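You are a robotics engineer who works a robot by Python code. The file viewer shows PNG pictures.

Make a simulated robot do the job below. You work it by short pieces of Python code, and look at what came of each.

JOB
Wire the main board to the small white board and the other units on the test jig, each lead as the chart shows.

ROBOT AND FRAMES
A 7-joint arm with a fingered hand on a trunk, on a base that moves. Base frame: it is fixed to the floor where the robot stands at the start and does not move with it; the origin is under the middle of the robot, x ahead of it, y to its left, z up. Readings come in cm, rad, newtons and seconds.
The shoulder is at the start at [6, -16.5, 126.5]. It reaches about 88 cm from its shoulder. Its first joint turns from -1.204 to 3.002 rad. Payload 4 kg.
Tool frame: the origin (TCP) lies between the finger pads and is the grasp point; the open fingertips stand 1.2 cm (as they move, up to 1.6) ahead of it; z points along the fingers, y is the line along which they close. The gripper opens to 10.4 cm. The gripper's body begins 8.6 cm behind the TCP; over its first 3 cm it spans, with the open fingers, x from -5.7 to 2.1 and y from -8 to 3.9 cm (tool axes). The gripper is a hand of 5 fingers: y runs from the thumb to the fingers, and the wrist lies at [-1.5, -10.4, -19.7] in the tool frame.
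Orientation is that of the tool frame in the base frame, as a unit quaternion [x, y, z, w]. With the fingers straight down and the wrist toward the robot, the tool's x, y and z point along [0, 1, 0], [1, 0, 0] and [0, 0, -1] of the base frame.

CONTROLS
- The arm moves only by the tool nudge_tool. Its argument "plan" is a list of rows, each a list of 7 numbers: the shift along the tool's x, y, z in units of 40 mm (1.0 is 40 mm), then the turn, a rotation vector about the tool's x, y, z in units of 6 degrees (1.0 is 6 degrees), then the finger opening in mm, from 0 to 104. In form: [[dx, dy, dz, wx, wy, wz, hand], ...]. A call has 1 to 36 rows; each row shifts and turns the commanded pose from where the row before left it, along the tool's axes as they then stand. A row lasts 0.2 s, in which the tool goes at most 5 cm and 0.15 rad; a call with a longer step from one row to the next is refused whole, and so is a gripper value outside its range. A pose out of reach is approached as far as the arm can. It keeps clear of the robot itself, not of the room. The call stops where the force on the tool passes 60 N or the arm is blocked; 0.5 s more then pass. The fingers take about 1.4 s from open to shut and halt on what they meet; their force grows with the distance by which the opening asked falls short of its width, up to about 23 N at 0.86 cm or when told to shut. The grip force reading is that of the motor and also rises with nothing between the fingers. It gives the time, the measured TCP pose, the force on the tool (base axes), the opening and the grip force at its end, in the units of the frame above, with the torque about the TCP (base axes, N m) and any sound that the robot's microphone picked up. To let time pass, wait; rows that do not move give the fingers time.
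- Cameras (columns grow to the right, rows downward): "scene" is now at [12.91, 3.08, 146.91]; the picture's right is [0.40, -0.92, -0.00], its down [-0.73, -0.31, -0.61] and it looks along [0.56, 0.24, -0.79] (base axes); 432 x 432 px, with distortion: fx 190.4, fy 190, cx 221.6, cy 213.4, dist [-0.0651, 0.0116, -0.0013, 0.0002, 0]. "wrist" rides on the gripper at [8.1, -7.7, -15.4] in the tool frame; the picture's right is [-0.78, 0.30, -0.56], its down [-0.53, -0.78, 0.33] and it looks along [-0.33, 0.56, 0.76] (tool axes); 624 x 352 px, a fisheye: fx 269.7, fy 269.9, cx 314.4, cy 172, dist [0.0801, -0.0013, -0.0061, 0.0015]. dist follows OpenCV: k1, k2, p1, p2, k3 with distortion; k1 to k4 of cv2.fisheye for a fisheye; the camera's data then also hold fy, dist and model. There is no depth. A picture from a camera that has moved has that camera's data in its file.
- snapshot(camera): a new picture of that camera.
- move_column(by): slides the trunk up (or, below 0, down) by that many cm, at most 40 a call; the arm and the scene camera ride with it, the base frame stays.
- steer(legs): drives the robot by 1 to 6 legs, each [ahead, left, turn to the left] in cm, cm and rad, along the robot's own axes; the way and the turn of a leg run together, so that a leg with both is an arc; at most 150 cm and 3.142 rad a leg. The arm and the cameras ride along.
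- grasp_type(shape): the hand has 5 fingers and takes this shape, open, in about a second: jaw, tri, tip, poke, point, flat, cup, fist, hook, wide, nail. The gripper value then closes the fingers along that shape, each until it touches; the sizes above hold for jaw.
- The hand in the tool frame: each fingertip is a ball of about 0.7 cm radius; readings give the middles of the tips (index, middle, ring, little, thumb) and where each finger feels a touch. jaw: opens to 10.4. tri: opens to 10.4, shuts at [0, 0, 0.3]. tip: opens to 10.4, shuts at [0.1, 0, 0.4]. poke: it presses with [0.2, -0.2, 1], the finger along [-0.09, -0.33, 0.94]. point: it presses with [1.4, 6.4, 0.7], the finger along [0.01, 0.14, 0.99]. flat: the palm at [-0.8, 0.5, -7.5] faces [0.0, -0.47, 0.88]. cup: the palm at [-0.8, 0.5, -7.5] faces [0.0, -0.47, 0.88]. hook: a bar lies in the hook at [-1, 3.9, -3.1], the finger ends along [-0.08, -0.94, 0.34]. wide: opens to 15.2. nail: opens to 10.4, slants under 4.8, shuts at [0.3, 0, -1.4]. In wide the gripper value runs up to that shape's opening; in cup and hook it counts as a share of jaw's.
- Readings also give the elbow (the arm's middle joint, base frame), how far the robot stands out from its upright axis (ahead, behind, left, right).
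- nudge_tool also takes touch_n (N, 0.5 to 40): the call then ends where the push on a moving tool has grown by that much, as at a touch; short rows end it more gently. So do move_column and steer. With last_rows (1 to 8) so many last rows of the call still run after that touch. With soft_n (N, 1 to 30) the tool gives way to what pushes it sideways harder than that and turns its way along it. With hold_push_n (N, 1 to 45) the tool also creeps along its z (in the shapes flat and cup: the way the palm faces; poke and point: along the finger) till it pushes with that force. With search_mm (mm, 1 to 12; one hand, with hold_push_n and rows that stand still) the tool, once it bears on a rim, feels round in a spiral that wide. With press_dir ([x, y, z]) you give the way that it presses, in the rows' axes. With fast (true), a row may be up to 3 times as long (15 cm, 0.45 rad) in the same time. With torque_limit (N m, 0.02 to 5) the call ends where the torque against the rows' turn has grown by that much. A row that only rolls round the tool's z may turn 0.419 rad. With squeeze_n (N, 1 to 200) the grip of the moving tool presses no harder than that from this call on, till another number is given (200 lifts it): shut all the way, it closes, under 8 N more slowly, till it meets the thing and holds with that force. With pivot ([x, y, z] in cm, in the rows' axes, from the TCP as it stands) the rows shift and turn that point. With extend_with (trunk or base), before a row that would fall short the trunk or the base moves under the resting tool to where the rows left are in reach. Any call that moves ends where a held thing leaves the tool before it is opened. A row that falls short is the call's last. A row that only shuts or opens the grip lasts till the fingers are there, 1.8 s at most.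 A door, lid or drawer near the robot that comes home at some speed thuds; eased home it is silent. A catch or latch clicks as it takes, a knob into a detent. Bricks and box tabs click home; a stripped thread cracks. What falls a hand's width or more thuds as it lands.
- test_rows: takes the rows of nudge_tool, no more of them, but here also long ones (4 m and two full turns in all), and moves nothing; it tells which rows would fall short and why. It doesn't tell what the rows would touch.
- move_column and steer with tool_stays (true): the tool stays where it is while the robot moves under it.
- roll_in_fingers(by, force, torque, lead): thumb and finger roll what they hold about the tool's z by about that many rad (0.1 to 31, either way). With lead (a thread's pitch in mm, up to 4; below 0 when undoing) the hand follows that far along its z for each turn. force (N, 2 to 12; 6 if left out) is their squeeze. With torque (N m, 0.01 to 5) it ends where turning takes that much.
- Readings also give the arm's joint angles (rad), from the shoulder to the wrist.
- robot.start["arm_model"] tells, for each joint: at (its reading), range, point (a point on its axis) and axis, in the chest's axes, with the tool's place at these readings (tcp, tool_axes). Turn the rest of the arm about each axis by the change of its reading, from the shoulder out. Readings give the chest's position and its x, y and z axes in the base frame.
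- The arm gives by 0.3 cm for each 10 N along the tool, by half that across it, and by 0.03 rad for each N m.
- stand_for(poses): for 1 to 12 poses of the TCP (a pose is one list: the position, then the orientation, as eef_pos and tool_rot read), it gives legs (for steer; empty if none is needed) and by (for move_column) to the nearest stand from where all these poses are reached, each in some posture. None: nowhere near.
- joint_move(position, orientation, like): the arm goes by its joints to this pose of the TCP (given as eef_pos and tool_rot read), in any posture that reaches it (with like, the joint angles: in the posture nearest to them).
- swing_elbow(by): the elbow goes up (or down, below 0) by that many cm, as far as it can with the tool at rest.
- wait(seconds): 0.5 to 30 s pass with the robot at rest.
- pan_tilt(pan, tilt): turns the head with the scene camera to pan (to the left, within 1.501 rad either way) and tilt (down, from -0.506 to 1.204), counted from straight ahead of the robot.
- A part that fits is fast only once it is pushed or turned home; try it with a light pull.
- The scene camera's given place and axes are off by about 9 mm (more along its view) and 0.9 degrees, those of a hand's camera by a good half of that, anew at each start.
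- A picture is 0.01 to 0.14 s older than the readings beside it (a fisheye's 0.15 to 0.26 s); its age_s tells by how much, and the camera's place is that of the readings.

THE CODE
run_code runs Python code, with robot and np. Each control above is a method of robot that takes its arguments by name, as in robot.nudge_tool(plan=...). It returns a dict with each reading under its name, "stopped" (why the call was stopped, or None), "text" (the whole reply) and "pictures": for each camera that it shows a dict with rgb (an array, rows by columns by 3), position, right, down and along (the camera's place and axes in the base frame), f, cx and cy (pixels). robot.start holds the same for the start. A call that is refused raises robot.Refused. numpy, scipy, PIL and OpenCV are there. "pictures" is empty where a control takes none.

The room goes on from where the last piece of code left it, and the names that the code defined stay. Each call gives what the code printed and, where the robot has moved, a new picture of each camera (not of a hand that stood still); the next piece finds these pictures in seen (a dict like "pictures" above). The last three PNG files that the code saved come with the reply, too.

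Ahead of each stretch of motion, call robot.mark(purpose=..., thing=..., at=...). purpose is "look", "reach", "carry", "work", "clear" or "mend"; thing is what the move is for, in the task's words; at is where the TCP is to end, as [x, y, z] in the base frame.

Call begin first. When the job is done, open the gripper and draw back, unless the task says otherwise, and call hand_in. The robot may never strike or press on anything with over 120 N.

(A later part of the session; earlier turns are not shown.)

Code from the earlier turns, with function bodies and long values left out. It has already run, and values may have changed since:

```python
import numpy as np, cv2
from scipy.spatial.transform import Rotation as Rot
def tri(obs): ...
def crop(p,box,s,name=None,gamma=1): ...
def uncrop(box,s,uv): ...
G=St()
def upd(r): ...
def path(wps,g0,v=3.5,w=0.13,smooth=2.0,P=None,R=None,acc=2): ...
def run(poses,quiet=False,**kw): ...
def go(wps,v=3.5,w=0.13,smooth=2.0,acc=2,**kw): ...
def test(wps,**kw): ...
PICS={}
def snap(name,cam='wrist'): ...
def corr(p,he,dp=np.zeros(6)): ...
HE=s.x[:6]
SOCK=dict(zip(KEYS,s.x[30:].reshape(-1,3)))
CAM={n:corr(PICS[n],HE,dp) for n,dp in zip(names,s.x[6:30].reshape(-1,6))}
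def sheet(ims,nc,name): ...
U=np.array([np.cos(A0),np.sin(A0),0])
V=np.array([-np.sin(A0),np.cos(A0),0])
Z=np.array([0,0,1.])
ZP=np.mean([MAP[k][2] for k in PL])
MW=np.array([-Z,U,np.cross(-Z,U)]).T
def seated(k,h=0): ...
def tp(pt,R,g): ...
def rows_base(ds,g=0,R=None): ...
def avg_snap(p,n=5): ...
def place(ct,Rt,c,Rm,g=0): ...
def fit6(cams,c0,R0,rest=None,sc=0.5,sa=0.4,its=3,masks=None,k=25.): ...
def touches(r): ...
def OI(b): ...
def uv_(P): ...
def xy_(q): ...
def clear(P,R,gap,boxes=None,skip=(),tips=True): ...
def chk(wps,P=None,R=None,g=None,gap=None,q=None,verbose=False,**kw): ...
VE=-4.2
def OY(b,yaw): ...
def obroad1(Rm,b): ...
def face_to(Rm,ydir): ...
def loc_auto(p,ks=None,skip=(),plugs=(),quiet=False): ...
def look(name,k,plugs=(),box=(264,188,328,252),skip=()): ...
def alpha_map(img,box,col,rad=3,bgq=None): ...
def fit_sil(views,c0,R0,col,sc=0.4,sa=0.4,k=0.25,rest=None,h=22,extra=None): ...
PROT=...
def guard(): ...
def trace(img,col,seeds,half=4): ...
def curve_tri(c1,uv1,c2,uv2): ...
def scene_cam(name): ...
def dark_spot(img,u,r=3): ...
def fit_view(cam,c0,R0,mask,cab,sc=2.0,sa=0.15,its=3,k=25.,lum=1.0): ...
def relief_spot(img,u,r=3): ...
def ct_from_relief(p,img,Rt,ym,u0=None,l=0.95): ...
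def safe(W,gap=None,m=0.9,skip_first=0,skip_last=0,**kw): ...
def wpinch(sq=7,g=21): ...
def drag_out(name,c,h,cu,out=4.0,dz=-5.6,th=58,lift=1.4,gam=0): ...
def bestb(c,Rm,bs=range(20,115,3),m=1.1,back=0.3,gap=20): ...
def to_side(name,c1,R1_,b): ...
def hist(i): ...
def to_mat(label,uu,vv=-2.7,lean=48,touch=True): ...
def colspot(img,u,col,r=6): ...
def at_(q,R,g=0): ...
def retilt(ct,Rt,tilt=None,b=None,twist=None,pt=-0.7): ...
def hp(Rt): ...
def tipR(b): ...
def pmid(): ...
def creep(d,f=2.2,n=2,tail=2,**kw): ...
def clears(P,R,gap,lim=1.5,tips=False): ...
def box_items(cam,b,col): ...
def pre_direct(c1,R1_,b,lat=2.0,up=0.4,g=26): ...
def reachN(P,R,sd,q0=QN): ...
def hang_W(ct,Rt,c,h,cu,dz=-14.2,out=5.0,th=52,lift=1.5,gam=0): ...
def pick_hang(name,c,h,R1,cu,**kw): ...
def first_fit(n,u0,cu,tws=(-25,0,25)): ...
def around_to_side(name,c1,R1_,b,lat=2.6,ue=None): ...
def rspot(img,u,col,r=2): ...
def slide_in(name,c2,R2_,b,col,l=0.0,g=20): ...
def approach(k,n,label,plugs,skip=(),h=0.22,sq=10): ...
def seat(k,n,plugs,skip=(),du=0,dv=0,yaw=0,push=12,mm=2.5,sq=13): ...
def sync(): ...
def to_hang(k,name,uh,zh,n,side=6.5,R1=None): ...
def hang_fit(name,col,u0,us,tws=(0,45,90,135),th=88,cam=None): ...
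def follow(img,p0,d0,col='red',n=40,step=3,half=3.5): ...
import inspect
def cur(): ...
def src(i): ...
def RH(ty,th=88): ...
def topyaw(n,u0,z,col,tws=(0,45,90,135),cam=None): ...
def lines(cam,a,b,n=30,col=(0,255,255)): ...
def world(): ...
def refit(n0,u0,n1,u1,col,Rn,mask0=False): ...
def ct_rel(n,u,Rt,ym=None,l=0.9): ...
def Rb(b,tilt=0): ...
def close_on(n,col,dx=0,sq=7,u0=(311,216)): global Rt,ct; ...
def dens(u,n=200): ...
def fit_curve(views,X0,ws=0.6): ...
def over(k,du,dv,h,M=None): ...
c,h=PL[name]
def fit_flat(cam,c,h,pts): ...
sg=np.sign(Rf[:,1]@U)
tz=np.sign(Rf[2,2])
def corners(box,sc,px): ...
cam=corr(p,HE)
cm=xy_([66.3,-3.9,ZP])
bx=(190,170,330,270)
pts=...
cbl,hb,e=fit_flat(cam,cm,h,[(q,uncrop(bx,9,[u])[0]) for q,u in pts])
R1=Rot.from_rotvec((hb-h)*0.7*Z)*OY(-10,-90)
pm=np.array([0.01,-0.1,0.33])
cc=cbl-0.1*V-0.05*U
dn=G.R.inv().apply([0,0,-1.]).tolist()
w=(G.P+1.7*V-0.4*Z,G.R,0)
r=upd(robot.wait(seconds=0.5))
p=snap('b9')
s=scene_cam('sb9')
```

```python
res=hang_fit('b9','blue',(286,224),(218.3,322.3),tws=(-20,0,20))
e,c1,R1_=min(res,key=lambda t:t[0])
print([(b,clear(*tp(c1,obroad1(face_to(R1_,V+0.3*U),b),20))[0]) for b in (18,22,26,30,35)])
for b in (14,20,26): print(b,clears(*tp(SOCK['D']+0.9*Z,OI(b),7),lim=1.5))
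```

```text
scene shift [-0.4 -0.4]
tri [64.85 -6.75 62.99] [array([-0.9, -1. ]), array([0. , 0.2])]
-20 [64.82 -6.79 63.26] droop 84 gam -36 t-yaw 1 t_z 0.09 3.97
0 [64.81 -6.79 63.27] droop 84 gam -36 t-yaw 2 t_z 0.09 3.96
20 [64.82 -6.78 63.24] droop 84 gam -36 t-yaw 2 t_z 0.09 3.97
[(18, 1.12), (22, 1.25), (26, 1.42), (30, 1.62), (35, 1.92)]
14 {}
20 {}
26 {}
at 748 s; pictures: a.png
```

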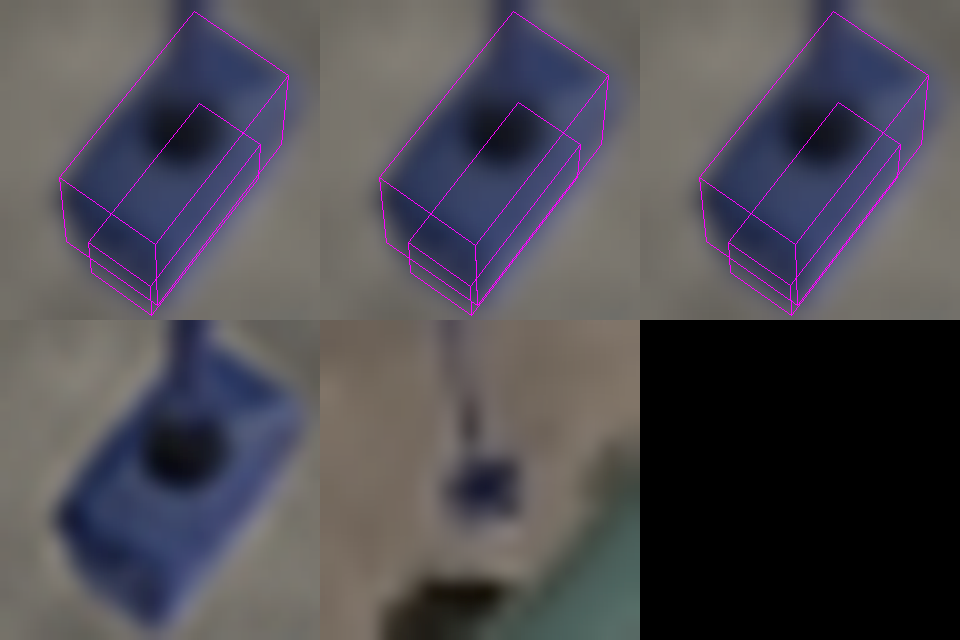

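```python
sync(); Rn=face_to(RH(0,88),V); r=around_to_side('blue',xy_([64.85,-7.0,63.5]),Rn,25)
if r:
    p=snap('tmp'); p=snap('b10'); crop(p,(230,150,390,290),6,'a.png',gamma=0.8)
```

```text
2.5 [4.9, 5.51, 5.65, 5.44, 5.15, 4.7, 4.1, 3.27, 2.43, 1.8, 1.43, 1.31] [1.46, 2.13, 2.63, 2.93, 3.2, 3.31, 3.24, 3.06, 2.88, 2.57, 2.1, 1.7] every row is in reach
rows 12 clear [4.9, 5.51, 5.65, 5.44, 5.15, 4.7, 4.1, 3.27, 2.43, 1.8, 1.43, 1.31] min (1.31, 'slab', [0.7, 1.2, -8.5]) arm (7.8, 'slab') ik 0.13 margin 0.05 q [ 0.12  0.43 -1.23  0.93 -1.57 -0.22  2.95]
t 750.4 | eef_pos [67.77, -3.74, 64.12] | tool_rot [-0.022, 0.976, -0.022, -0.216] | wrist_force [-0.5, 0.7, -0.3] | wrist_torque [0.01, 0.01, 0.01] | finger_gap 2.56 | grip_force 0.0 | joint angles [0.258, 0.459, -1.559, 0.932, -1.367, -0.361, 3.007] | elbow [90.63, -20.8, 109.95]
   >> None ["joints allow a turn about the tool's z of: [2.618, 0.0]"]
   err [-0.12 -0.02 -0.13] [0.08 0.01 0.31]
at 750 s; pictures: scene, wrist, a.png
```

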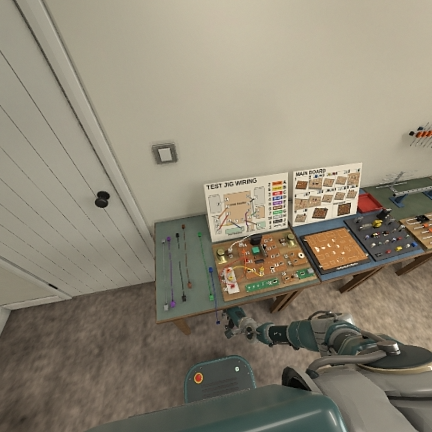

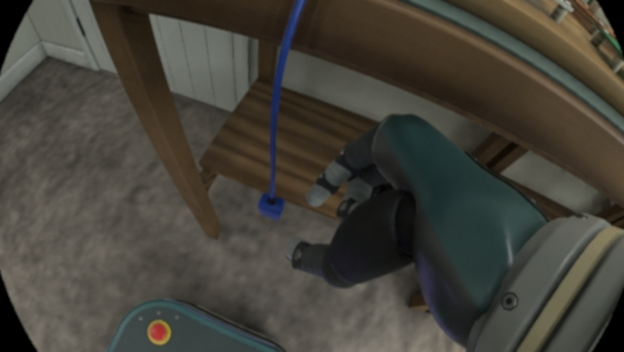

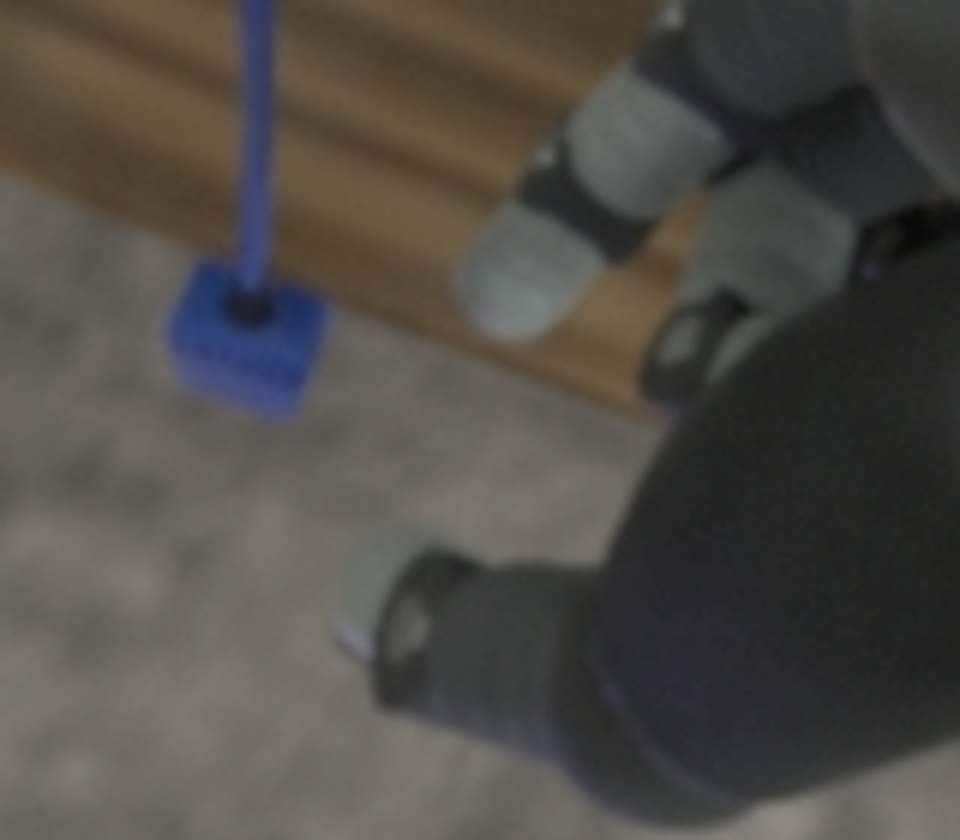

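```python
c2,R2_,c3,R3=refit('b9',(286.2,220.4),'b10',(271.8,201.3),'blue',Rn)
for b in (18,22,26,30):
    w=tp(c3,obroad1(face_to(R3,V),b),20); print(b,clear(*w)[:2],test([w]).split('\n')[0][:150])
for z in (62.8,63.2,63.6,64.0):
    cam=CAM['b10']; d=c3-cam['position']; X=cam['position']+d*(z-cam['position'][2])/d[2]; c_,R_,e=fit6([cam],X,R3,sc=0.02,sa=0.1); print(z,uv_(c_),round(e,2))
```

```text
[285.27 219.9 ] [271.73 201.12] [64.61 -6.87 63.4 ] [array([-0., -0.]), array([-0.,  0.])]
[64.64 -6.87 63.75] droop 84 gam -38 t-yaw 1 t_z 0.08 4.094898186921071
single [64.61 -6.88 63.74] droop 87 gam -10 t-yaw -0 t_z 0.05 3.938401069838756
18 (1.07, 'slab') every row is in reach
22 (1.21, 'slab') every row is in reach
26 (1.4, 'slab') every row is in reach
30 (1.62, 'slab') would fall short: row 1 (row 1: joint 7 at its end (1 is at the shoulder); short by 2.0 cm and 0.07 rad; another posture of the arm reaches the last p
62.8 [64.48 -6.5  62.8 ] 3.92
63.2 [64.53 -6.66 63.2 ] 3.82
63.6 [64.59 -6.82 63.6 ] 3.88
64.0 [64.65 -6.98 64.  ] 4.07
at 750 s; pictures: scene, wrist, a.png
```

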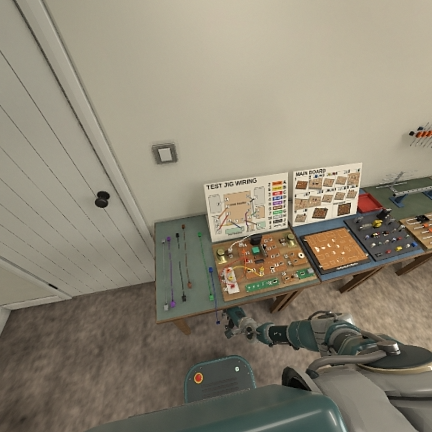

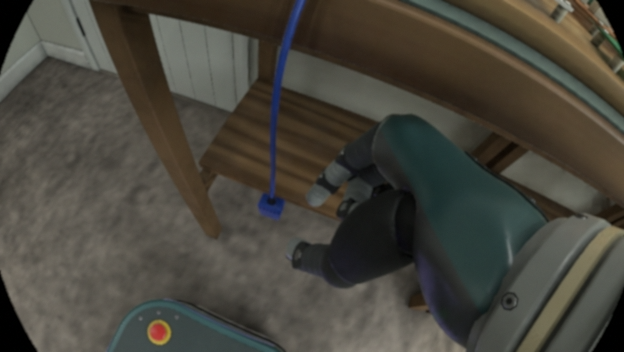

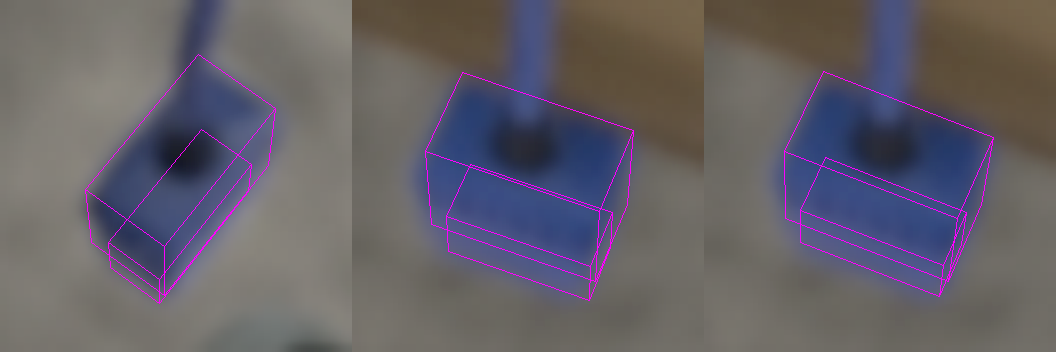

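```python
c2=xy_([64.6,-6.85,63.62]); R2_=face_to(R3,V); out=slide_in('b11',c2,R2_,22,'blue',l=-0.1)
if out:
    ct,Rt=out; u=rspot(avg_snap(PICS['b11'],3),(308,216),'blue',4); X1,e=tri([(CAM['b10'],(271.73,201.12)),(corr(PICS['b11'],HE),u)]); print(u,uv_(X1+0.9*R3[:,0]),e, ct_rel('b11',u,Rt))
```

```text
rows 5 clear [1.4, 1.3, 1.21, 1.21, 1.21] every row is in reach OK
t 752.1 | eef_pos [65.0, -3.73, 64.2] | tool_rot [-0.016, 0.982, -0.029, -0.188] | wrist_force [-0.4, -0.3, 0.4] | wrist_torque [0.03, 0.01, -0.05] | finger_gap 1.83 | grip_force 0.1 | joint angles [0.258, 0.408, -1.541, 0.963, -1.018, -0.387, 2.621] | elbow [89.3, -20.68, 109.62]
   >> None ["joints allow a turn about the tool's z of: [2.443, 0.0]"]
   err [-0.01 -0.02  0.12] [-0.14  0.21 -0.03]
ct [ 0.08 -0.09  0.53] pin in plug [-0.1   0.11 -0.02]
[306.97 216.86] [64.5  -6.45 62.54] [array([ 0.4, -0.7]), array([-0.4,  0.8])] (array([ 0.05, -0.07,  0.58]), array([-0.17,  0.09, -0.  ]))
at 752 s; pictures: scene, wrist, a.png
```

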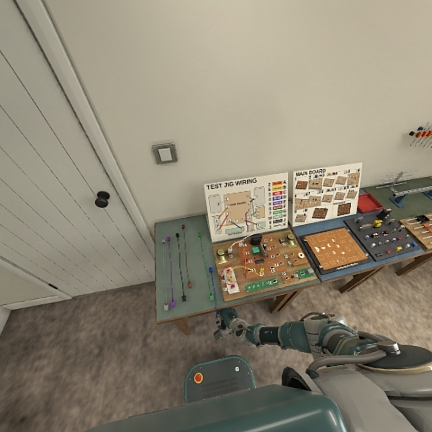

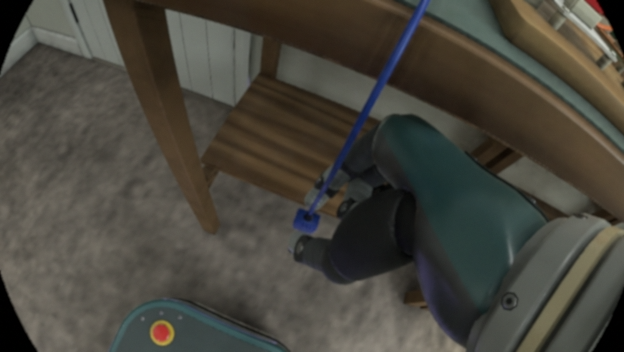

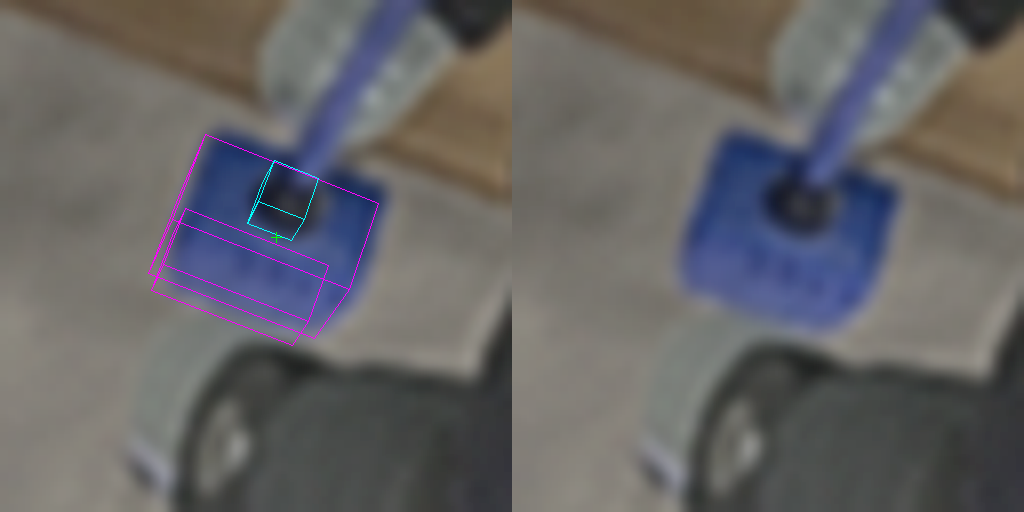

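```python
Rt=Rb(22); close_on('b12','blue',dx=0.0,u0=(308,216))
```

```text
t 753.4 | eef_pos [65.02, -3.73, 64.2] | tool_rot [-0.016, 0.982, -0.029, -0.188] | wrist_force [-0.4, -0.3, -0.5] | wrist_torque [0.04, 0.0, 0.01] | finger_gap 0.41 | grip_force 7.3 | joint angles [0.258, 0.408, -1.541, 0.963, -1.018, -0.386, 2.621] | elbow [89.3, -20.68, 109.62]
   >> None ['mean force: [0.08, 0.0, -0.14]', 'touch: [[0.09, 0.45, 0.55], -, -, -, [0.0, -0.48, 0.28]]', "joints allow a turn about the tool's z of: [2.443, 0.0]"]
[[0.09, 0.77, 0.4], [-0.84, -0.44, -5.16], [-2.57, -0.79, -5.85], [-3.61, -0.81, -6.47], [0.02, -1.15, 0.25]]
[305.73 219.63] ct [-0.04 -0.19  0.8 ] pin in plug [-0.47  0.09 -0.  ] b 22.0 tilt -6.1 twist 5.7
at 753 s; pictures: scene, wrist, a.png
```

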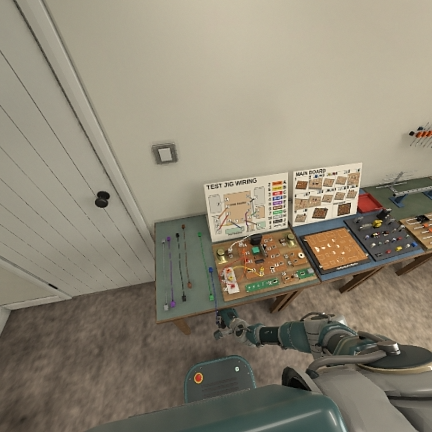

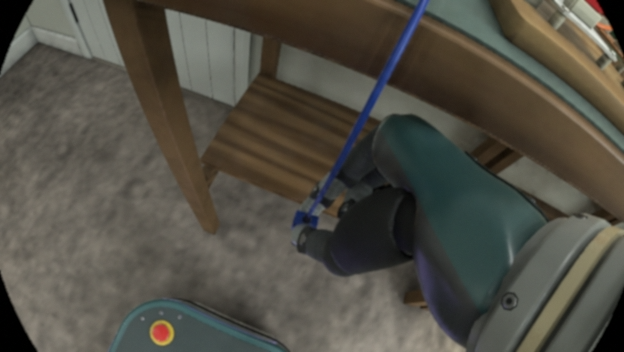

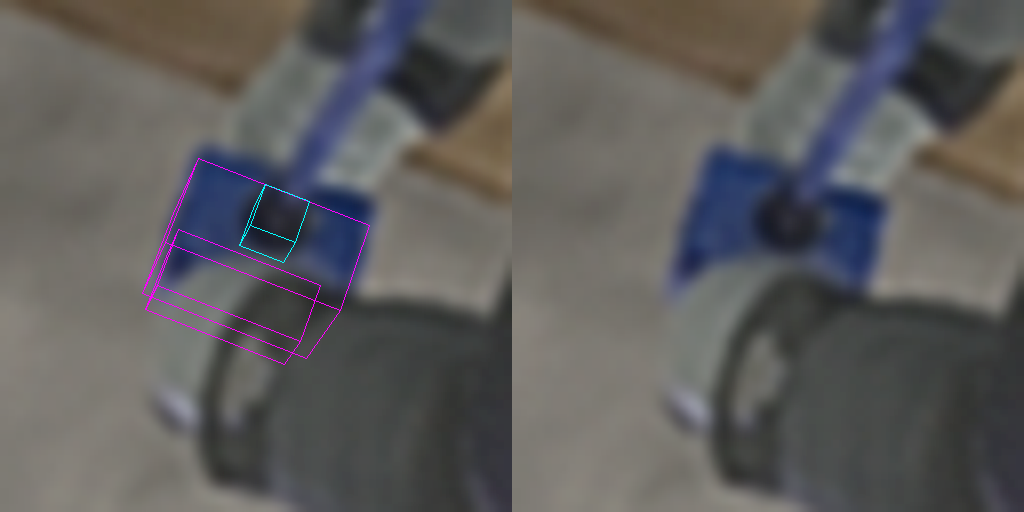

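```python
k='D'; sync(); ct=np.array([-0.04,-0.15,0.8])
for q_,ln in (((69,-14,103),35),((69,-13,102),32),((69,-12,101),30),((68,-12,100),35),((70,-14,99),30)):
    W=[(G.P-3*V+3*Z+0.5*U,G.R,0),(xy_([67.5,-13,80]),OI(min(ln,28)),0),(xy_(q_),OI(ln),0)]; ps=safe(W,gap=7,v=3.2,m=0.9,acc=3); chk(W,gap=7)
    if ps: break
s=snap('sb12','scene'); crop(s,(200,220,320,320),9,'a.png',gamma=0.8)
```

```text
rows 16 clear [0.97, 0.67, 1.03, 2.18, 3.03, 3.9, 5.73, 8.1, 9, 9, 9, 9, 9, 9, 9, 9] would fall short: row 16 (row 16: joint 4 at its end (1 is at the shoulder); short by 0.4 cm and 0.0 rad; the last pose is in reach with the trunk moved by -45.0 cm; with extend_with the robot looks f NOT RUN
rows 14 clear [0.91, 0.74, 1.84, 2.84, 3.7, 5.54, 8.09, 9, 9, 9, 9, 9, 9, 9] min (0.74, 'slab', [0.8, 2.0, -8.0]) arm (8.4, 'slab') ik 1.27 margin 0.05 q [-0.1   1.35 -1.08  2.46 -0.48 -0.57  2.09]
rows 16 clear [0.97, 0.67, 0.98, 2.13, 2.96, 3.76, 5.41, 7.64, 9, 9, 9, 9, 9, 9, 9, 9] every row is in reach NOT RUN
rows 14 clear [0.92, 0.73, 1.78, 2.77, 3.6, 5.23, 7.64, 9, 9, 9, 9, 9, 9, 9] min (0.73, 'slab', [0.8, 2.0, -8.0]) arm (8.4, 'slab') ik 0.82 margin 0.05 q [-0.1   1.3  -1.04  2.46 -0.34 -0.64  1.92]
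rows 16 clear [0.98, 0.67, 0.95, 2.08, 2.9, 3.65, 5.13, 7.21, 8.95, 9, 9, 9, 9, 9, 9, 9] every row is in reach NOT RUN
rows 14 clear [0.92, 0.72, 1.72, 2.7, 3.52, 4.96, 7.19, 9, 9, 9, 9, 9, 9, 9] min (0.72, 'slab', [0.8, 2.0, -8.0]) arm (8.3, 'slab') ik 0.08 margin 0.05 q [ 0.26  1.29 -1.39  2.46 -0.34 -0.74  1.97]
rows 15 clear [0.97, 0.67, 1.03, 2.18, 3.04, 3.92, 5.7, 7.9, 9, 9, 9, 9, 9, 9, 9] every row is in reach NOT RUN
rows 13 clear [0.91, 0.75, 1.86, 2.86, 3.75, 5.59, 7.97, 9, 9, 9, 9, 9, 9] min (0.75, 'slab', [0.8, 2.0, -8.0]) arm (8.4, 'slab') ik 0.0 margin 0.11 q [ 0.42  1.27 -1.61  2.4  -0.5  -0.67  2.19]
rows 15 clear [0.97, 0.67, 0.99, 2.14, 2.98, 3.79, 5.5, 7.8, 9, 9, 9, 9, 9, 9, 9] every row is in reach NOT RUN
rows 13 clear [0.91, 0.73, 1.81, 2.8, 3.65, 5.39, 7.91, 9, 9, 9, 9, 9, 9] min (0.73, 'slab', [0.8, 2.0, -8.0]) arm (8.4, 'slab') ik 0.0 margin 0.09 q [ 0.37  1.31 -1.63  2.42 -0.54 -0.73  2.15]
at 753 s; pictures: scene, wrist, a.png
```

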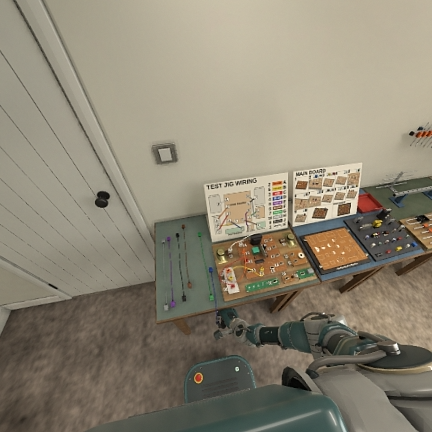

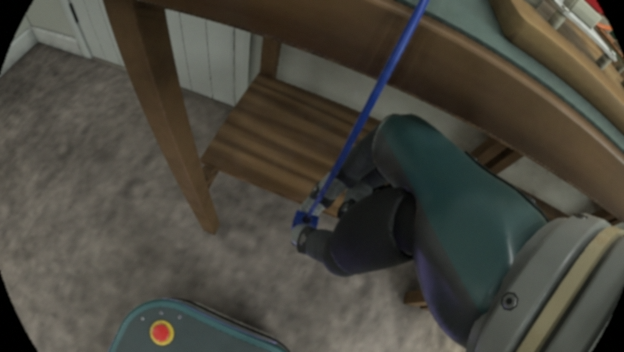

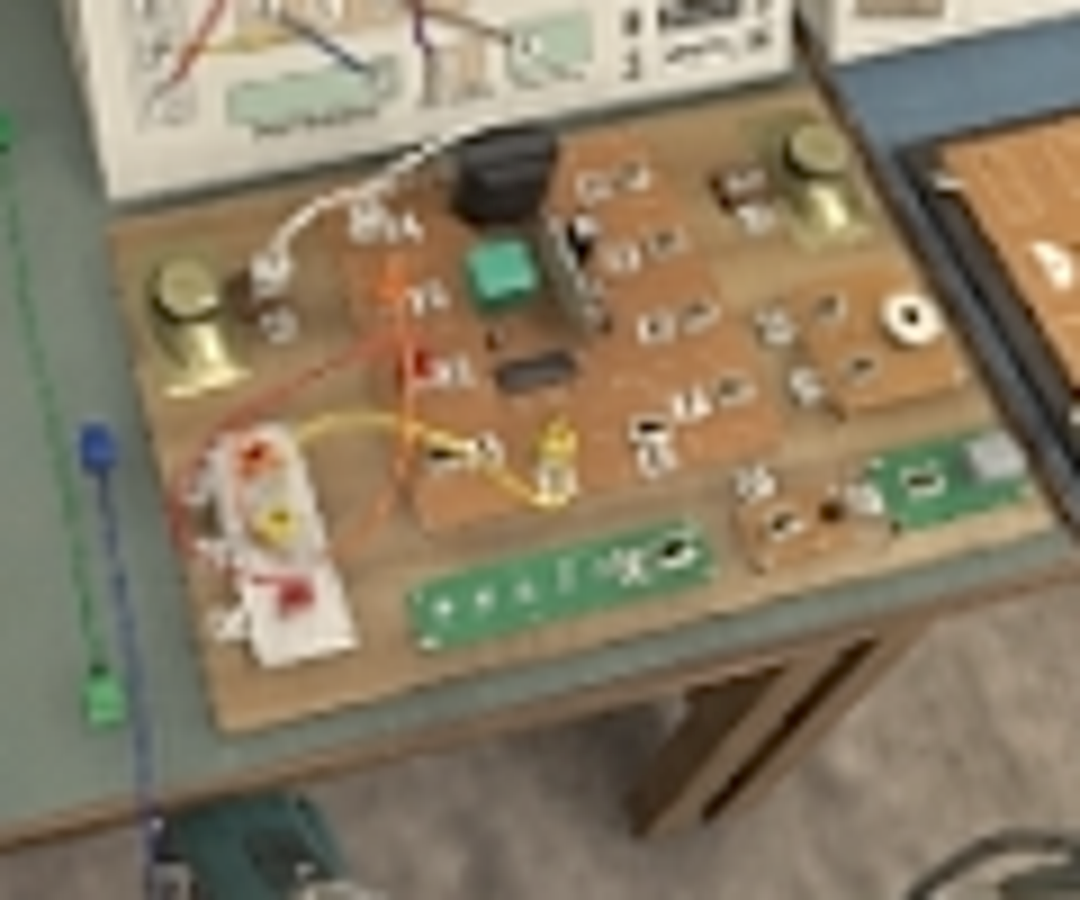

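```python
W=[(G.P-3*V+0.6*Z+0.3*U,G.R,0),(xy_([67.5,-13,78]),OI(28),0),(xy_([69,-13,101.5]),OI(32),0),(xy_([78,-13.5,99]),OI(33),0),at_([91,-12,91],OI(33))]
ps=safe(W,gap=7,v=3.0,m=1.0,acc=3); chk(W,gap=7)
if ps:
    robot.mark(purpose="carry",thing="blue lead, near plug, to socket D",at=place(ct,Rt,seated(k,1.4),MW)[0].tolist())
    r=run(ps,touch_n=8); print(r['fingertips']); p=snap('tmp'); p=snap('b13'); s=snap('sb13','scene'); sheet([crop(p,(200,120,400,330),4,gamma=0.8),crop(s,(200,240,320,360),7,gamma=0.8)],2,'a.png')
```

```text
rows 25 clear [1.26, 1.63, 1.81, 2.35, 3.12, 3.84, 4.7, 6.36, 8.33, 9, 9, 9, 9, 9, 9, 9, 9, 9, 9, 9, 9, 9, 9, 9, 9] every row is in reach OK
rows 21 clear [1.4, 1.45, 2.21, 3.1, 3.92, 5.08, 7.28, 9, 9, 9, 9, 9, 9, 9, 9, 9, 9, 9, 9, 9, 9] min (1.4, 'slab', [0.7, 1.2, -8.5]) arm (8.5, 'slab') ik 0.0 margin 0.05 q [-0.9   0.95  0.18  1.8  -1.11  0.45  2.48]
t 782.3 | eef_pos [91.67, -7.58, 91.85] | tool_rot [-0.024, 0.959, -0.005, -0.282] | wrist_force [0.6, 0.5, -0.5] | wrist_torque [0.01, -0.01, 0.01] | finger_gap 0.33 | grip_force 6.7 | joint angles [-0.859, 1.442, -0.286, 1.833, 0.775, 0.293, 0.906] | elbow [110.78, -31.26, 135.62]
   >> None ['touch: [[0.12, 0.4, 0.31], -, -, -, [-0.06, -0.5, 0.3]]', "joints allow a turn about the tool's z of: [2.967, -5.236]"]
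   err [-0.19 -0.04  0.16] [ 0.24 -0.22  0.11]
[[0.11, 0.82, 0.56], [-0.92, -0.3, -5.85], [-2.56, -0.5, -6.52], [-3.76, -0.63, -7.03], [0.02, -1.15, 0.25]]
at 782 s; pictures: scene, wrist, a.png
```

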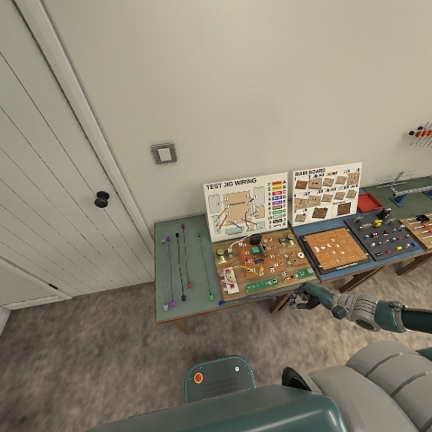

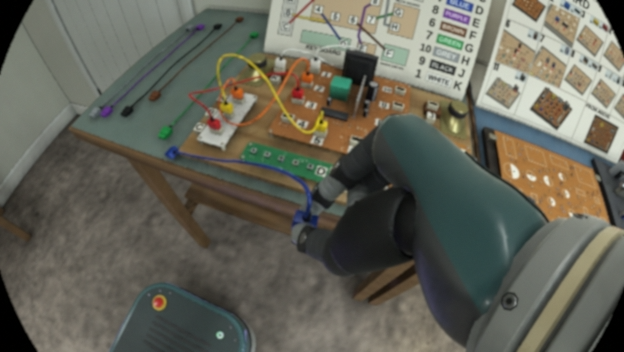

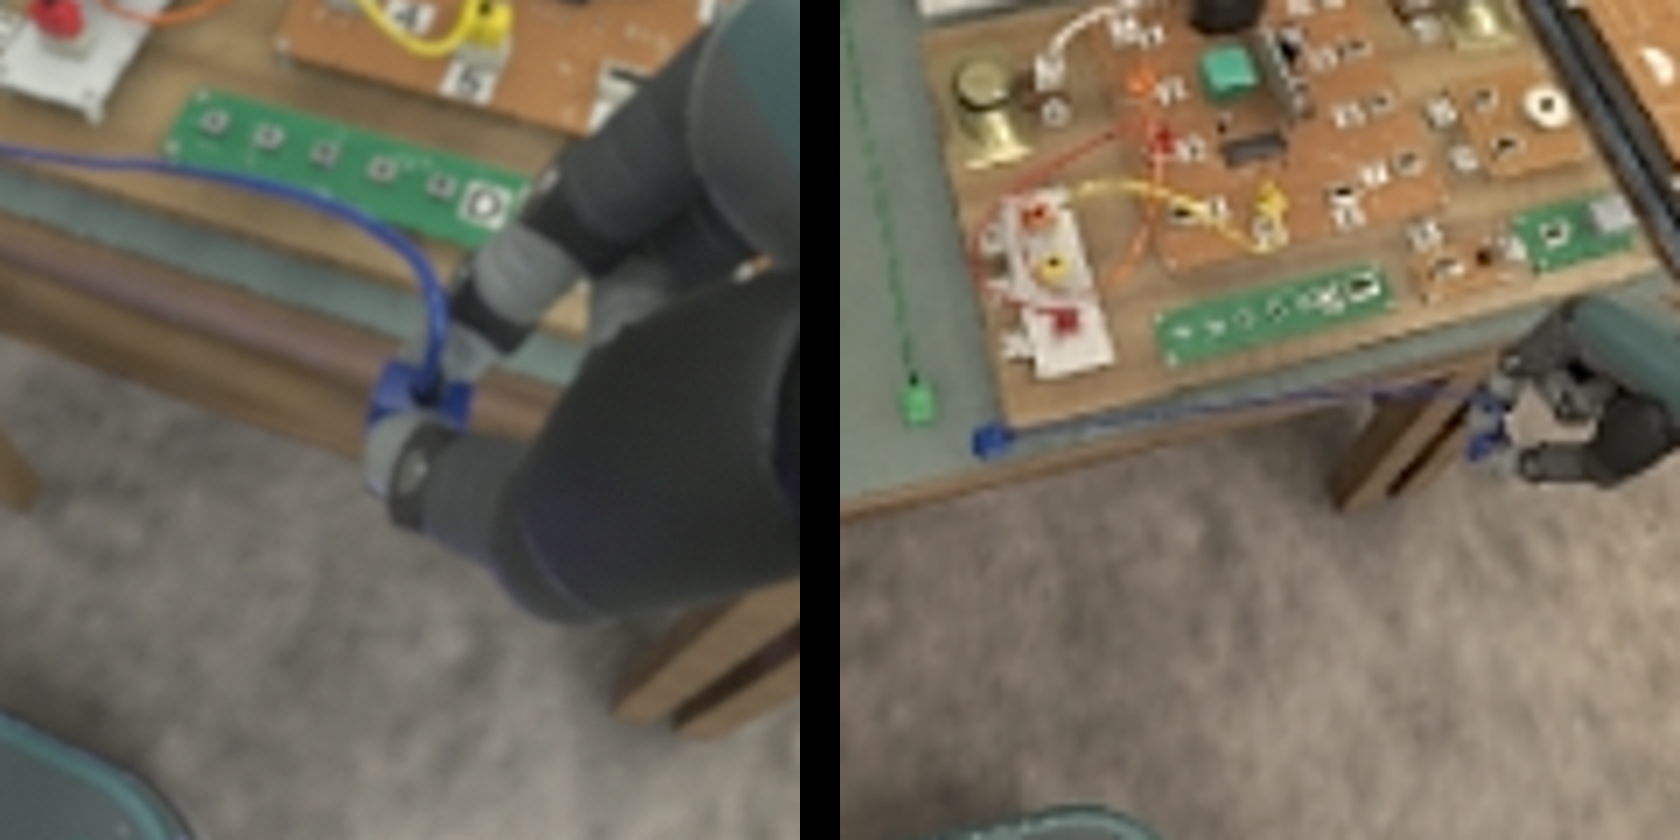

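```python
sync()
for q_ in ((88.5,-17.5,97),(90,-17,96),(92,-16.5,95)):
    W=[at_(q_,OI(33))]; ps=safe(W,gap=7,v=1.2,acc=2)
    if ps: break
if ps:
    r=run(ps,touch_n=4); r=upd(robot.wait(seconds=1.0)); p=snap('tmp'); p=snap('b14'); s=snap('sb14','scene'); sheet([crop(p,(150,120,400,330),4,gamma=0.8),crop(s,(200,240,330,370),6,gamma=0.8)],2,'a.png')
```

```text
rows 9 clear [9, 9, 9, 9, 9, 9, 9, 9, 9] every row is in reach OK
t 786.4 | eef_pos [89.54, -13.1, 97.65] | tool_rot [-0.023, 0.958, -0.007, -0.285] | wrist_force [-0.5, -0.2, 0.2] | wrist_torque [0.02, 0.01, -0.02] | finger_gap 0.33 | grip_force 6.9 | joint angles [-0.82, 1.824, -0.698, 2.091, 1.452, 0.698, 0.353] | elbow [110.75, -22.17, 144.52]
   >> None ['touch: [[0.1, 0.42, 0.42], -, -, -, [0.01, -0.48, 0.34]]', "joints allow a turn about the tool's z of: [1.047, -5.061]"]
   err [-0.08  0.05 -0.04] [-0.02  0.13  0.06]
at 787 s; pictures: scene, wrist, a.png
```

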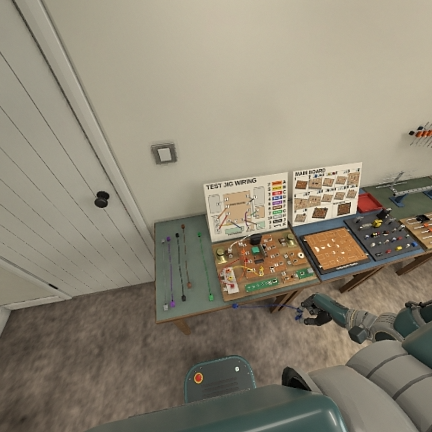

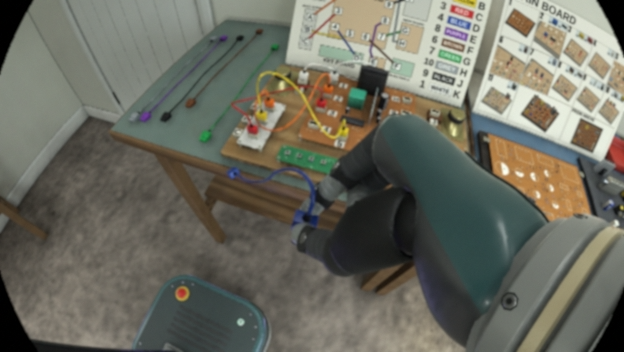

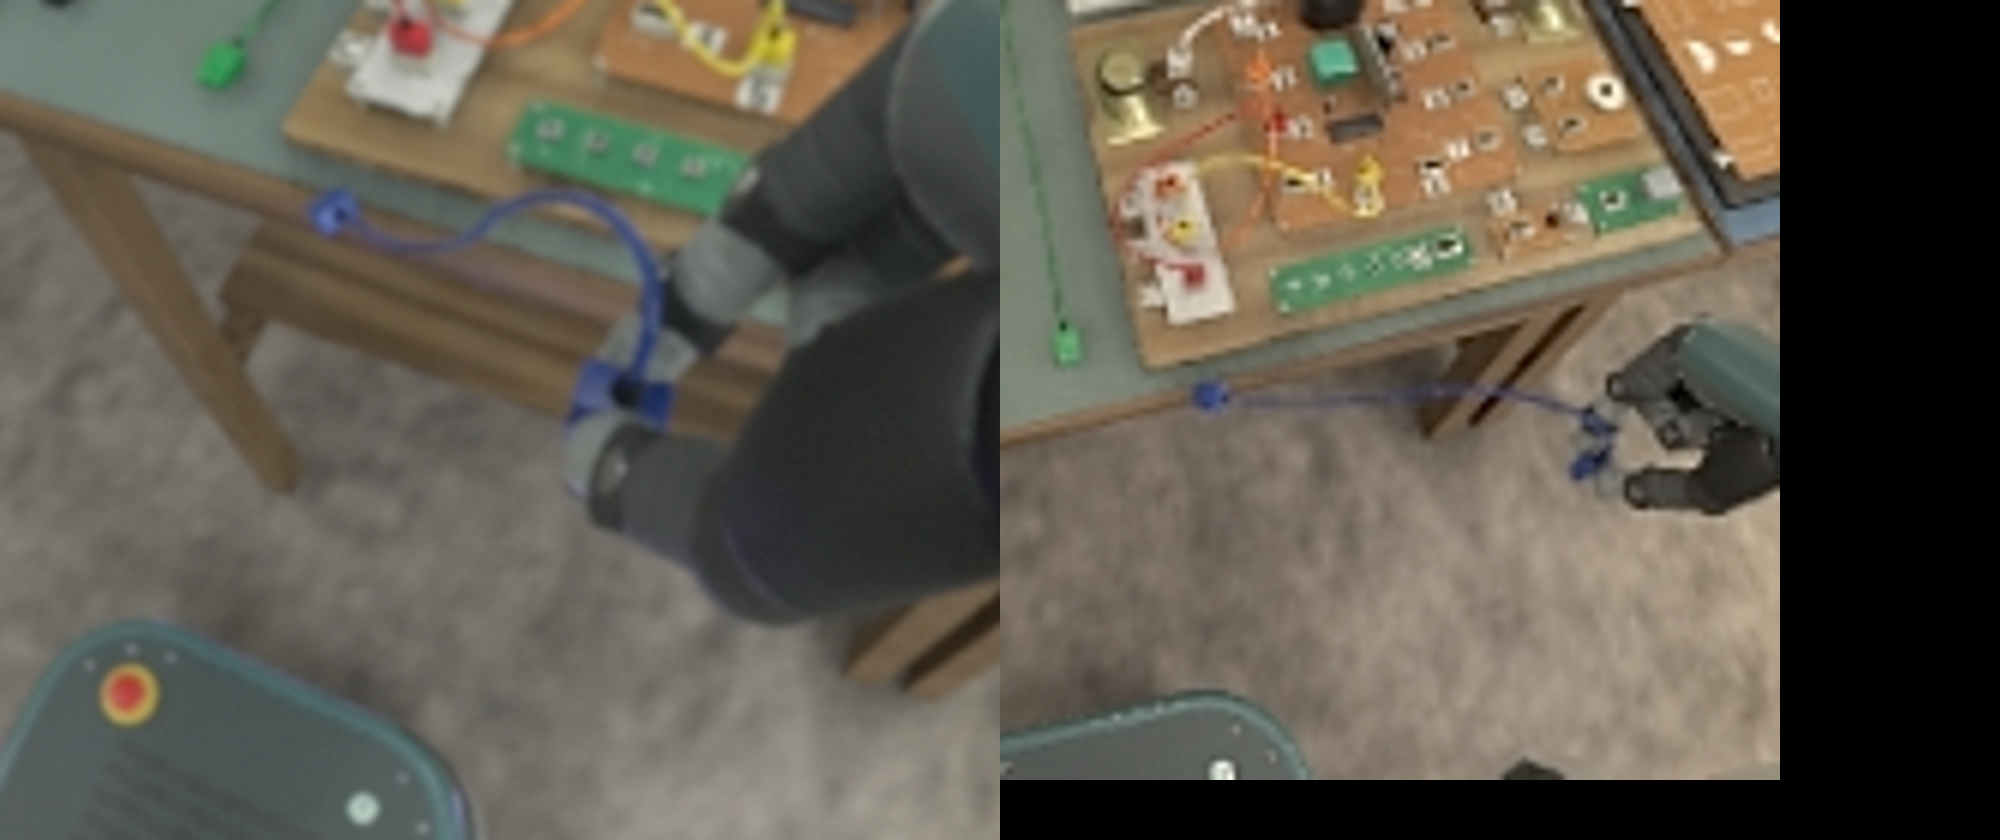

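```python
W=[at_([91.5,-17.3,96.3],OI(33)),at_([92.8,-14,91.5],OI(33)),at_([92.5,-10.5,89],OI(32))]; ps=safe(W,gap=7,v=1.2,acc=2,smooth=1.2)
if ps:
    r=run(ps,touch_n=4); r=upd(robot.wait(seconds=1.0)); p=snap('tmp'); p=snap('b15'); s=snap('sb15','scene'); sheet([crop(p,(150,120,400,330),4,gamma=0.8),crop(s,(200,240,330,370),6,gamma=0.8)],2,'a.png')
```

```text
rows 14 clear [9, 9, 9, 9, 9, 9, 9, 9, 9, 9, 9, 9, 9, 9] every row is in reach OK
t 793.2 | eef_pos [93.38, -5.82, 89.83] | tool_rot [-0.02, 0.961, -0.005, -0.275] | wrist_force [-0.3, 0.2, 0.1] | wrist_torque [-0.01, -0.04, 0.04] | finger_gap 0.33 | grip_force 7.0 | joint angles [-0.527, 1.401, -0.576, 1.721, 0.593, 0.297, 1.089] | elbow [110.9, -30.82, 133.61]
   >> None ['touch: [[0.13, 0.38, 0.42], -, -, -, [-0.03, -0.52, 0.3]]', "joints allow a turn about the tool's z of: [3.142, -5.236]"]
   err [0.11 0.15 0.13] [ 0.08 -0.06 -0.33]
at 795 s; pictures: scene, wrist, a.png
```

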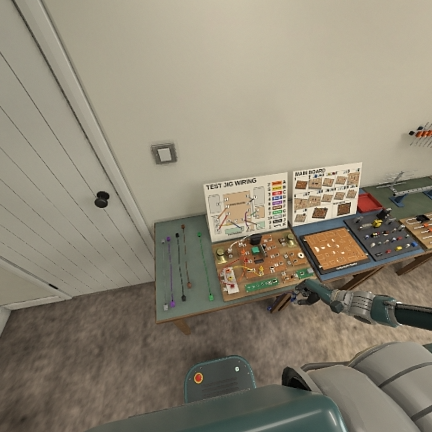

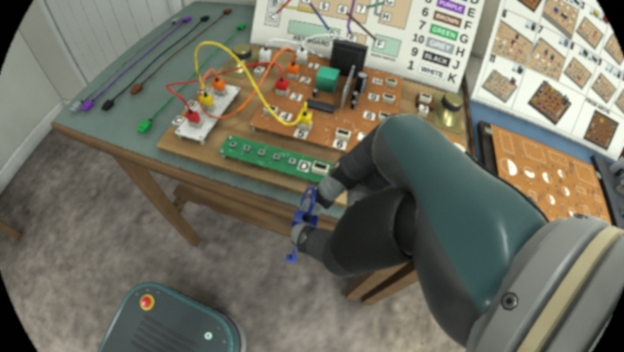

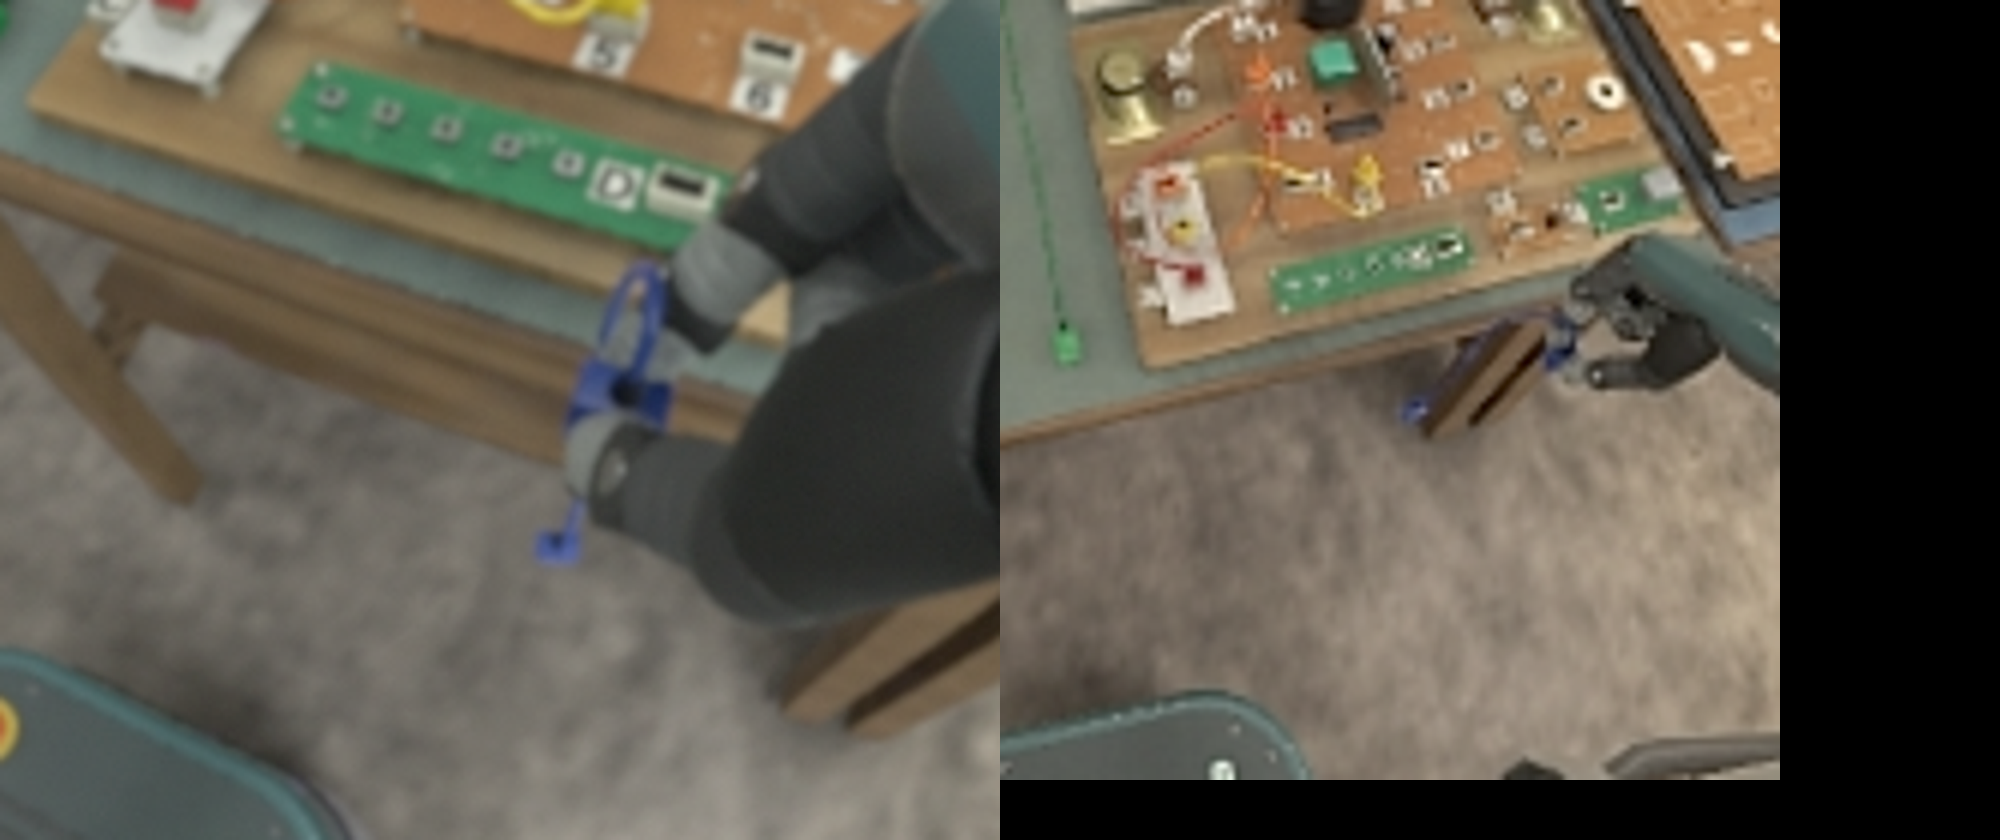

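```python
hv=place(ct,Rt,seated(k,0.71+0.7),MW); RA=hv[1]
W=[at_([91.8,-4.5,87.5],OI(30)),at_([91.7,-0.4,85.2],OI(24)),hv]
ps=safe(W,gap=7,v=1.8,acc=3,m=0.9,smooth=1.5); chk(W,gap=7)
if ps:
    r=run(ps,touch_n=5); print(r['fingertips']); p=snap('tmp'); p=look('b16',k,plugs=['green'],box=(272,192,336,256))
```

```text
rows 11 clear [9, 9, 9, 8.06, 6.89, 5.74, 4.69, 3.77, 2.7, 1.91, 1.64] every row is in reach OK
rows 6 clear [9, 8.68, 6.2, 4.07, 2.44, 1.64] min (1.64, 'SD', [0.0, -1.2, 0.4]) arm (16.8, 'switch') ik 0.0 margin 0.71 q [ 0.27  1.18 -1.2   1.5   0.21  0.03  1.42]
t 802.2 | eef_pos [91.56, 4.62, 83.91] | tool_rot [-0.024, 0.981, -0.007, -0.191] | wrist_force [0.2, -0.3, 0.3] | wrist_torque [-0.02, -0.02, 0.01] | finger_gap 0.33 | grip_force 6.7 | joint angles [0.262, 1.183, -1.189, 1.51, 0.122, 0.028, 1.504] | elbow [108.4, -24.18, 126.33]
   >> None ['touch: [[0.15, 0.37, 0.43], -, -, -, [-0.02, -0.51, 0.27]]', "joints allow a turn about the tool's z of: [3.316, -5.411]"]
   err [-0.13 -0.14 -0.1 ] [-0.26  0.03  0.16]
[[0.11, 0.82, 0.56], [-0.92, -0.3, -5.85], [-2.56, -0.5, -6.52], [-3.76, -0.63, -7.03], [0.02, -1.15, 0.25]]
Traceback (most recent call last):
  File "code377", line 5, in <module>
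    r=run(ps,touch_n=5); print(r['fingertips']); p=snap('tmp'); p=look('b16',k,plugs=['green'],box=(272,192,336,256))
                                                                  ~~~~^^^^^^^^^^^^^^^^^^^^^^^^^^^^^^^^^^^^^^^^^^^^^^^
  File "code165", line 15, in look
    p=snap(name); cam=loc_auto(p,skip=[k]+list(skip),plugs=plugs); CAM[name]=cam; G.P,G.R=tool_from_cam(cam); print('nose',nose_off(k,ct,Rt),'pinch over socket',uv_(G.P+G.R.apply(tmid())-SOCK[k]))
                      ~~~~~~~~^^^^^^^^^^^^^^^^^^^^^^^^^^^^^^^^^^^
  File "code17", line 3, in plug_obs
    c,a=PL[k]; c2,a2,e=fit_flat([cam],c+np.array(off),a,ZP,its=3); return proj(cam,c2)[0],c2-c,e
                       ~~~~~~~~^^^^^^^^^^^^^^^^^^^^^^^^^^^^^^^^^^
TypeError: fit_flat() got an unexpected keyword argument 'its'. Did you mean 'pts'?
at 803 s; pictures: scene, wrist
```

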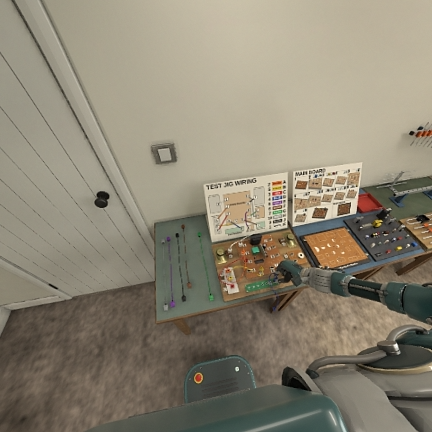

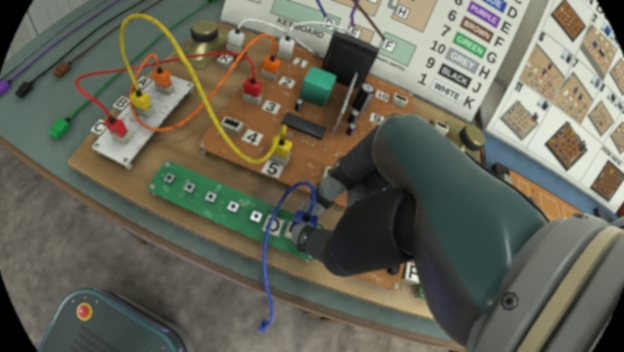

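```python
fit_flat_pts=fit_flat
print('fit_flat' in PROT, sorted(n for n,v in PROT.items() if globals().get(n) is not v))
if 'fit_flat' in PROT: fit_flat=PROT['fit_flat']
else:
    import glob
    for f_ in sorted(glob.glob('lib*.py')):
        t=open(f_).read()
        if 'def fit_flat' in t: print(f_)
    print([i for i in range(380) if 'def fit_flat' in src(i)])
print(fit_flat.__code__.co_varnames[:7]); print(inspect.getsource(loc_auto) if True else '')
```

```text
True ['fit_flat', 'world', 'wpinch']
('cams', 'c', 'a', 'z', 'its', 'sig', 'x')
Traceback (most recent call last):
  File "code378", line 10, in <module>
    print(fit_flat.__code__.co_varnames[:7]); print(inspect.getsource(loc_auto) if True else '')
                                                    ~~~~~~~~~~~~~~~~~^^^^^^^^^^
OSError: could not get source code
at 803 s; pictures: none, as the robot has not moved
```

```python
p=look('b16',k,plugs=['green'],box=(272,192,336,256))
u=rspot(avg_snap(p,3),(306,219),'blue',3); print(u,ct_rel('b16',u,Rt),ct_rel('b16',u,Rt,ym=-0.1))
```

```text
loc d [ 0.11 -0.07 -0.  ] {'4': 0.1, 'green': 0.1}
nose [ 0.08 -0.15  0.6 ] pinch over socket [ 0.15 -0.06  2.44]
[305.66 217.89] (array([ 0.09, -0.17,  0.62]), array([-0.19,  0.11, -0.  ])) (array([ 0.03, -0.1 ,  0.75]), array([-0.34,  0.1 ,  0.07]))
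at 803 s; pictures: a.png
```

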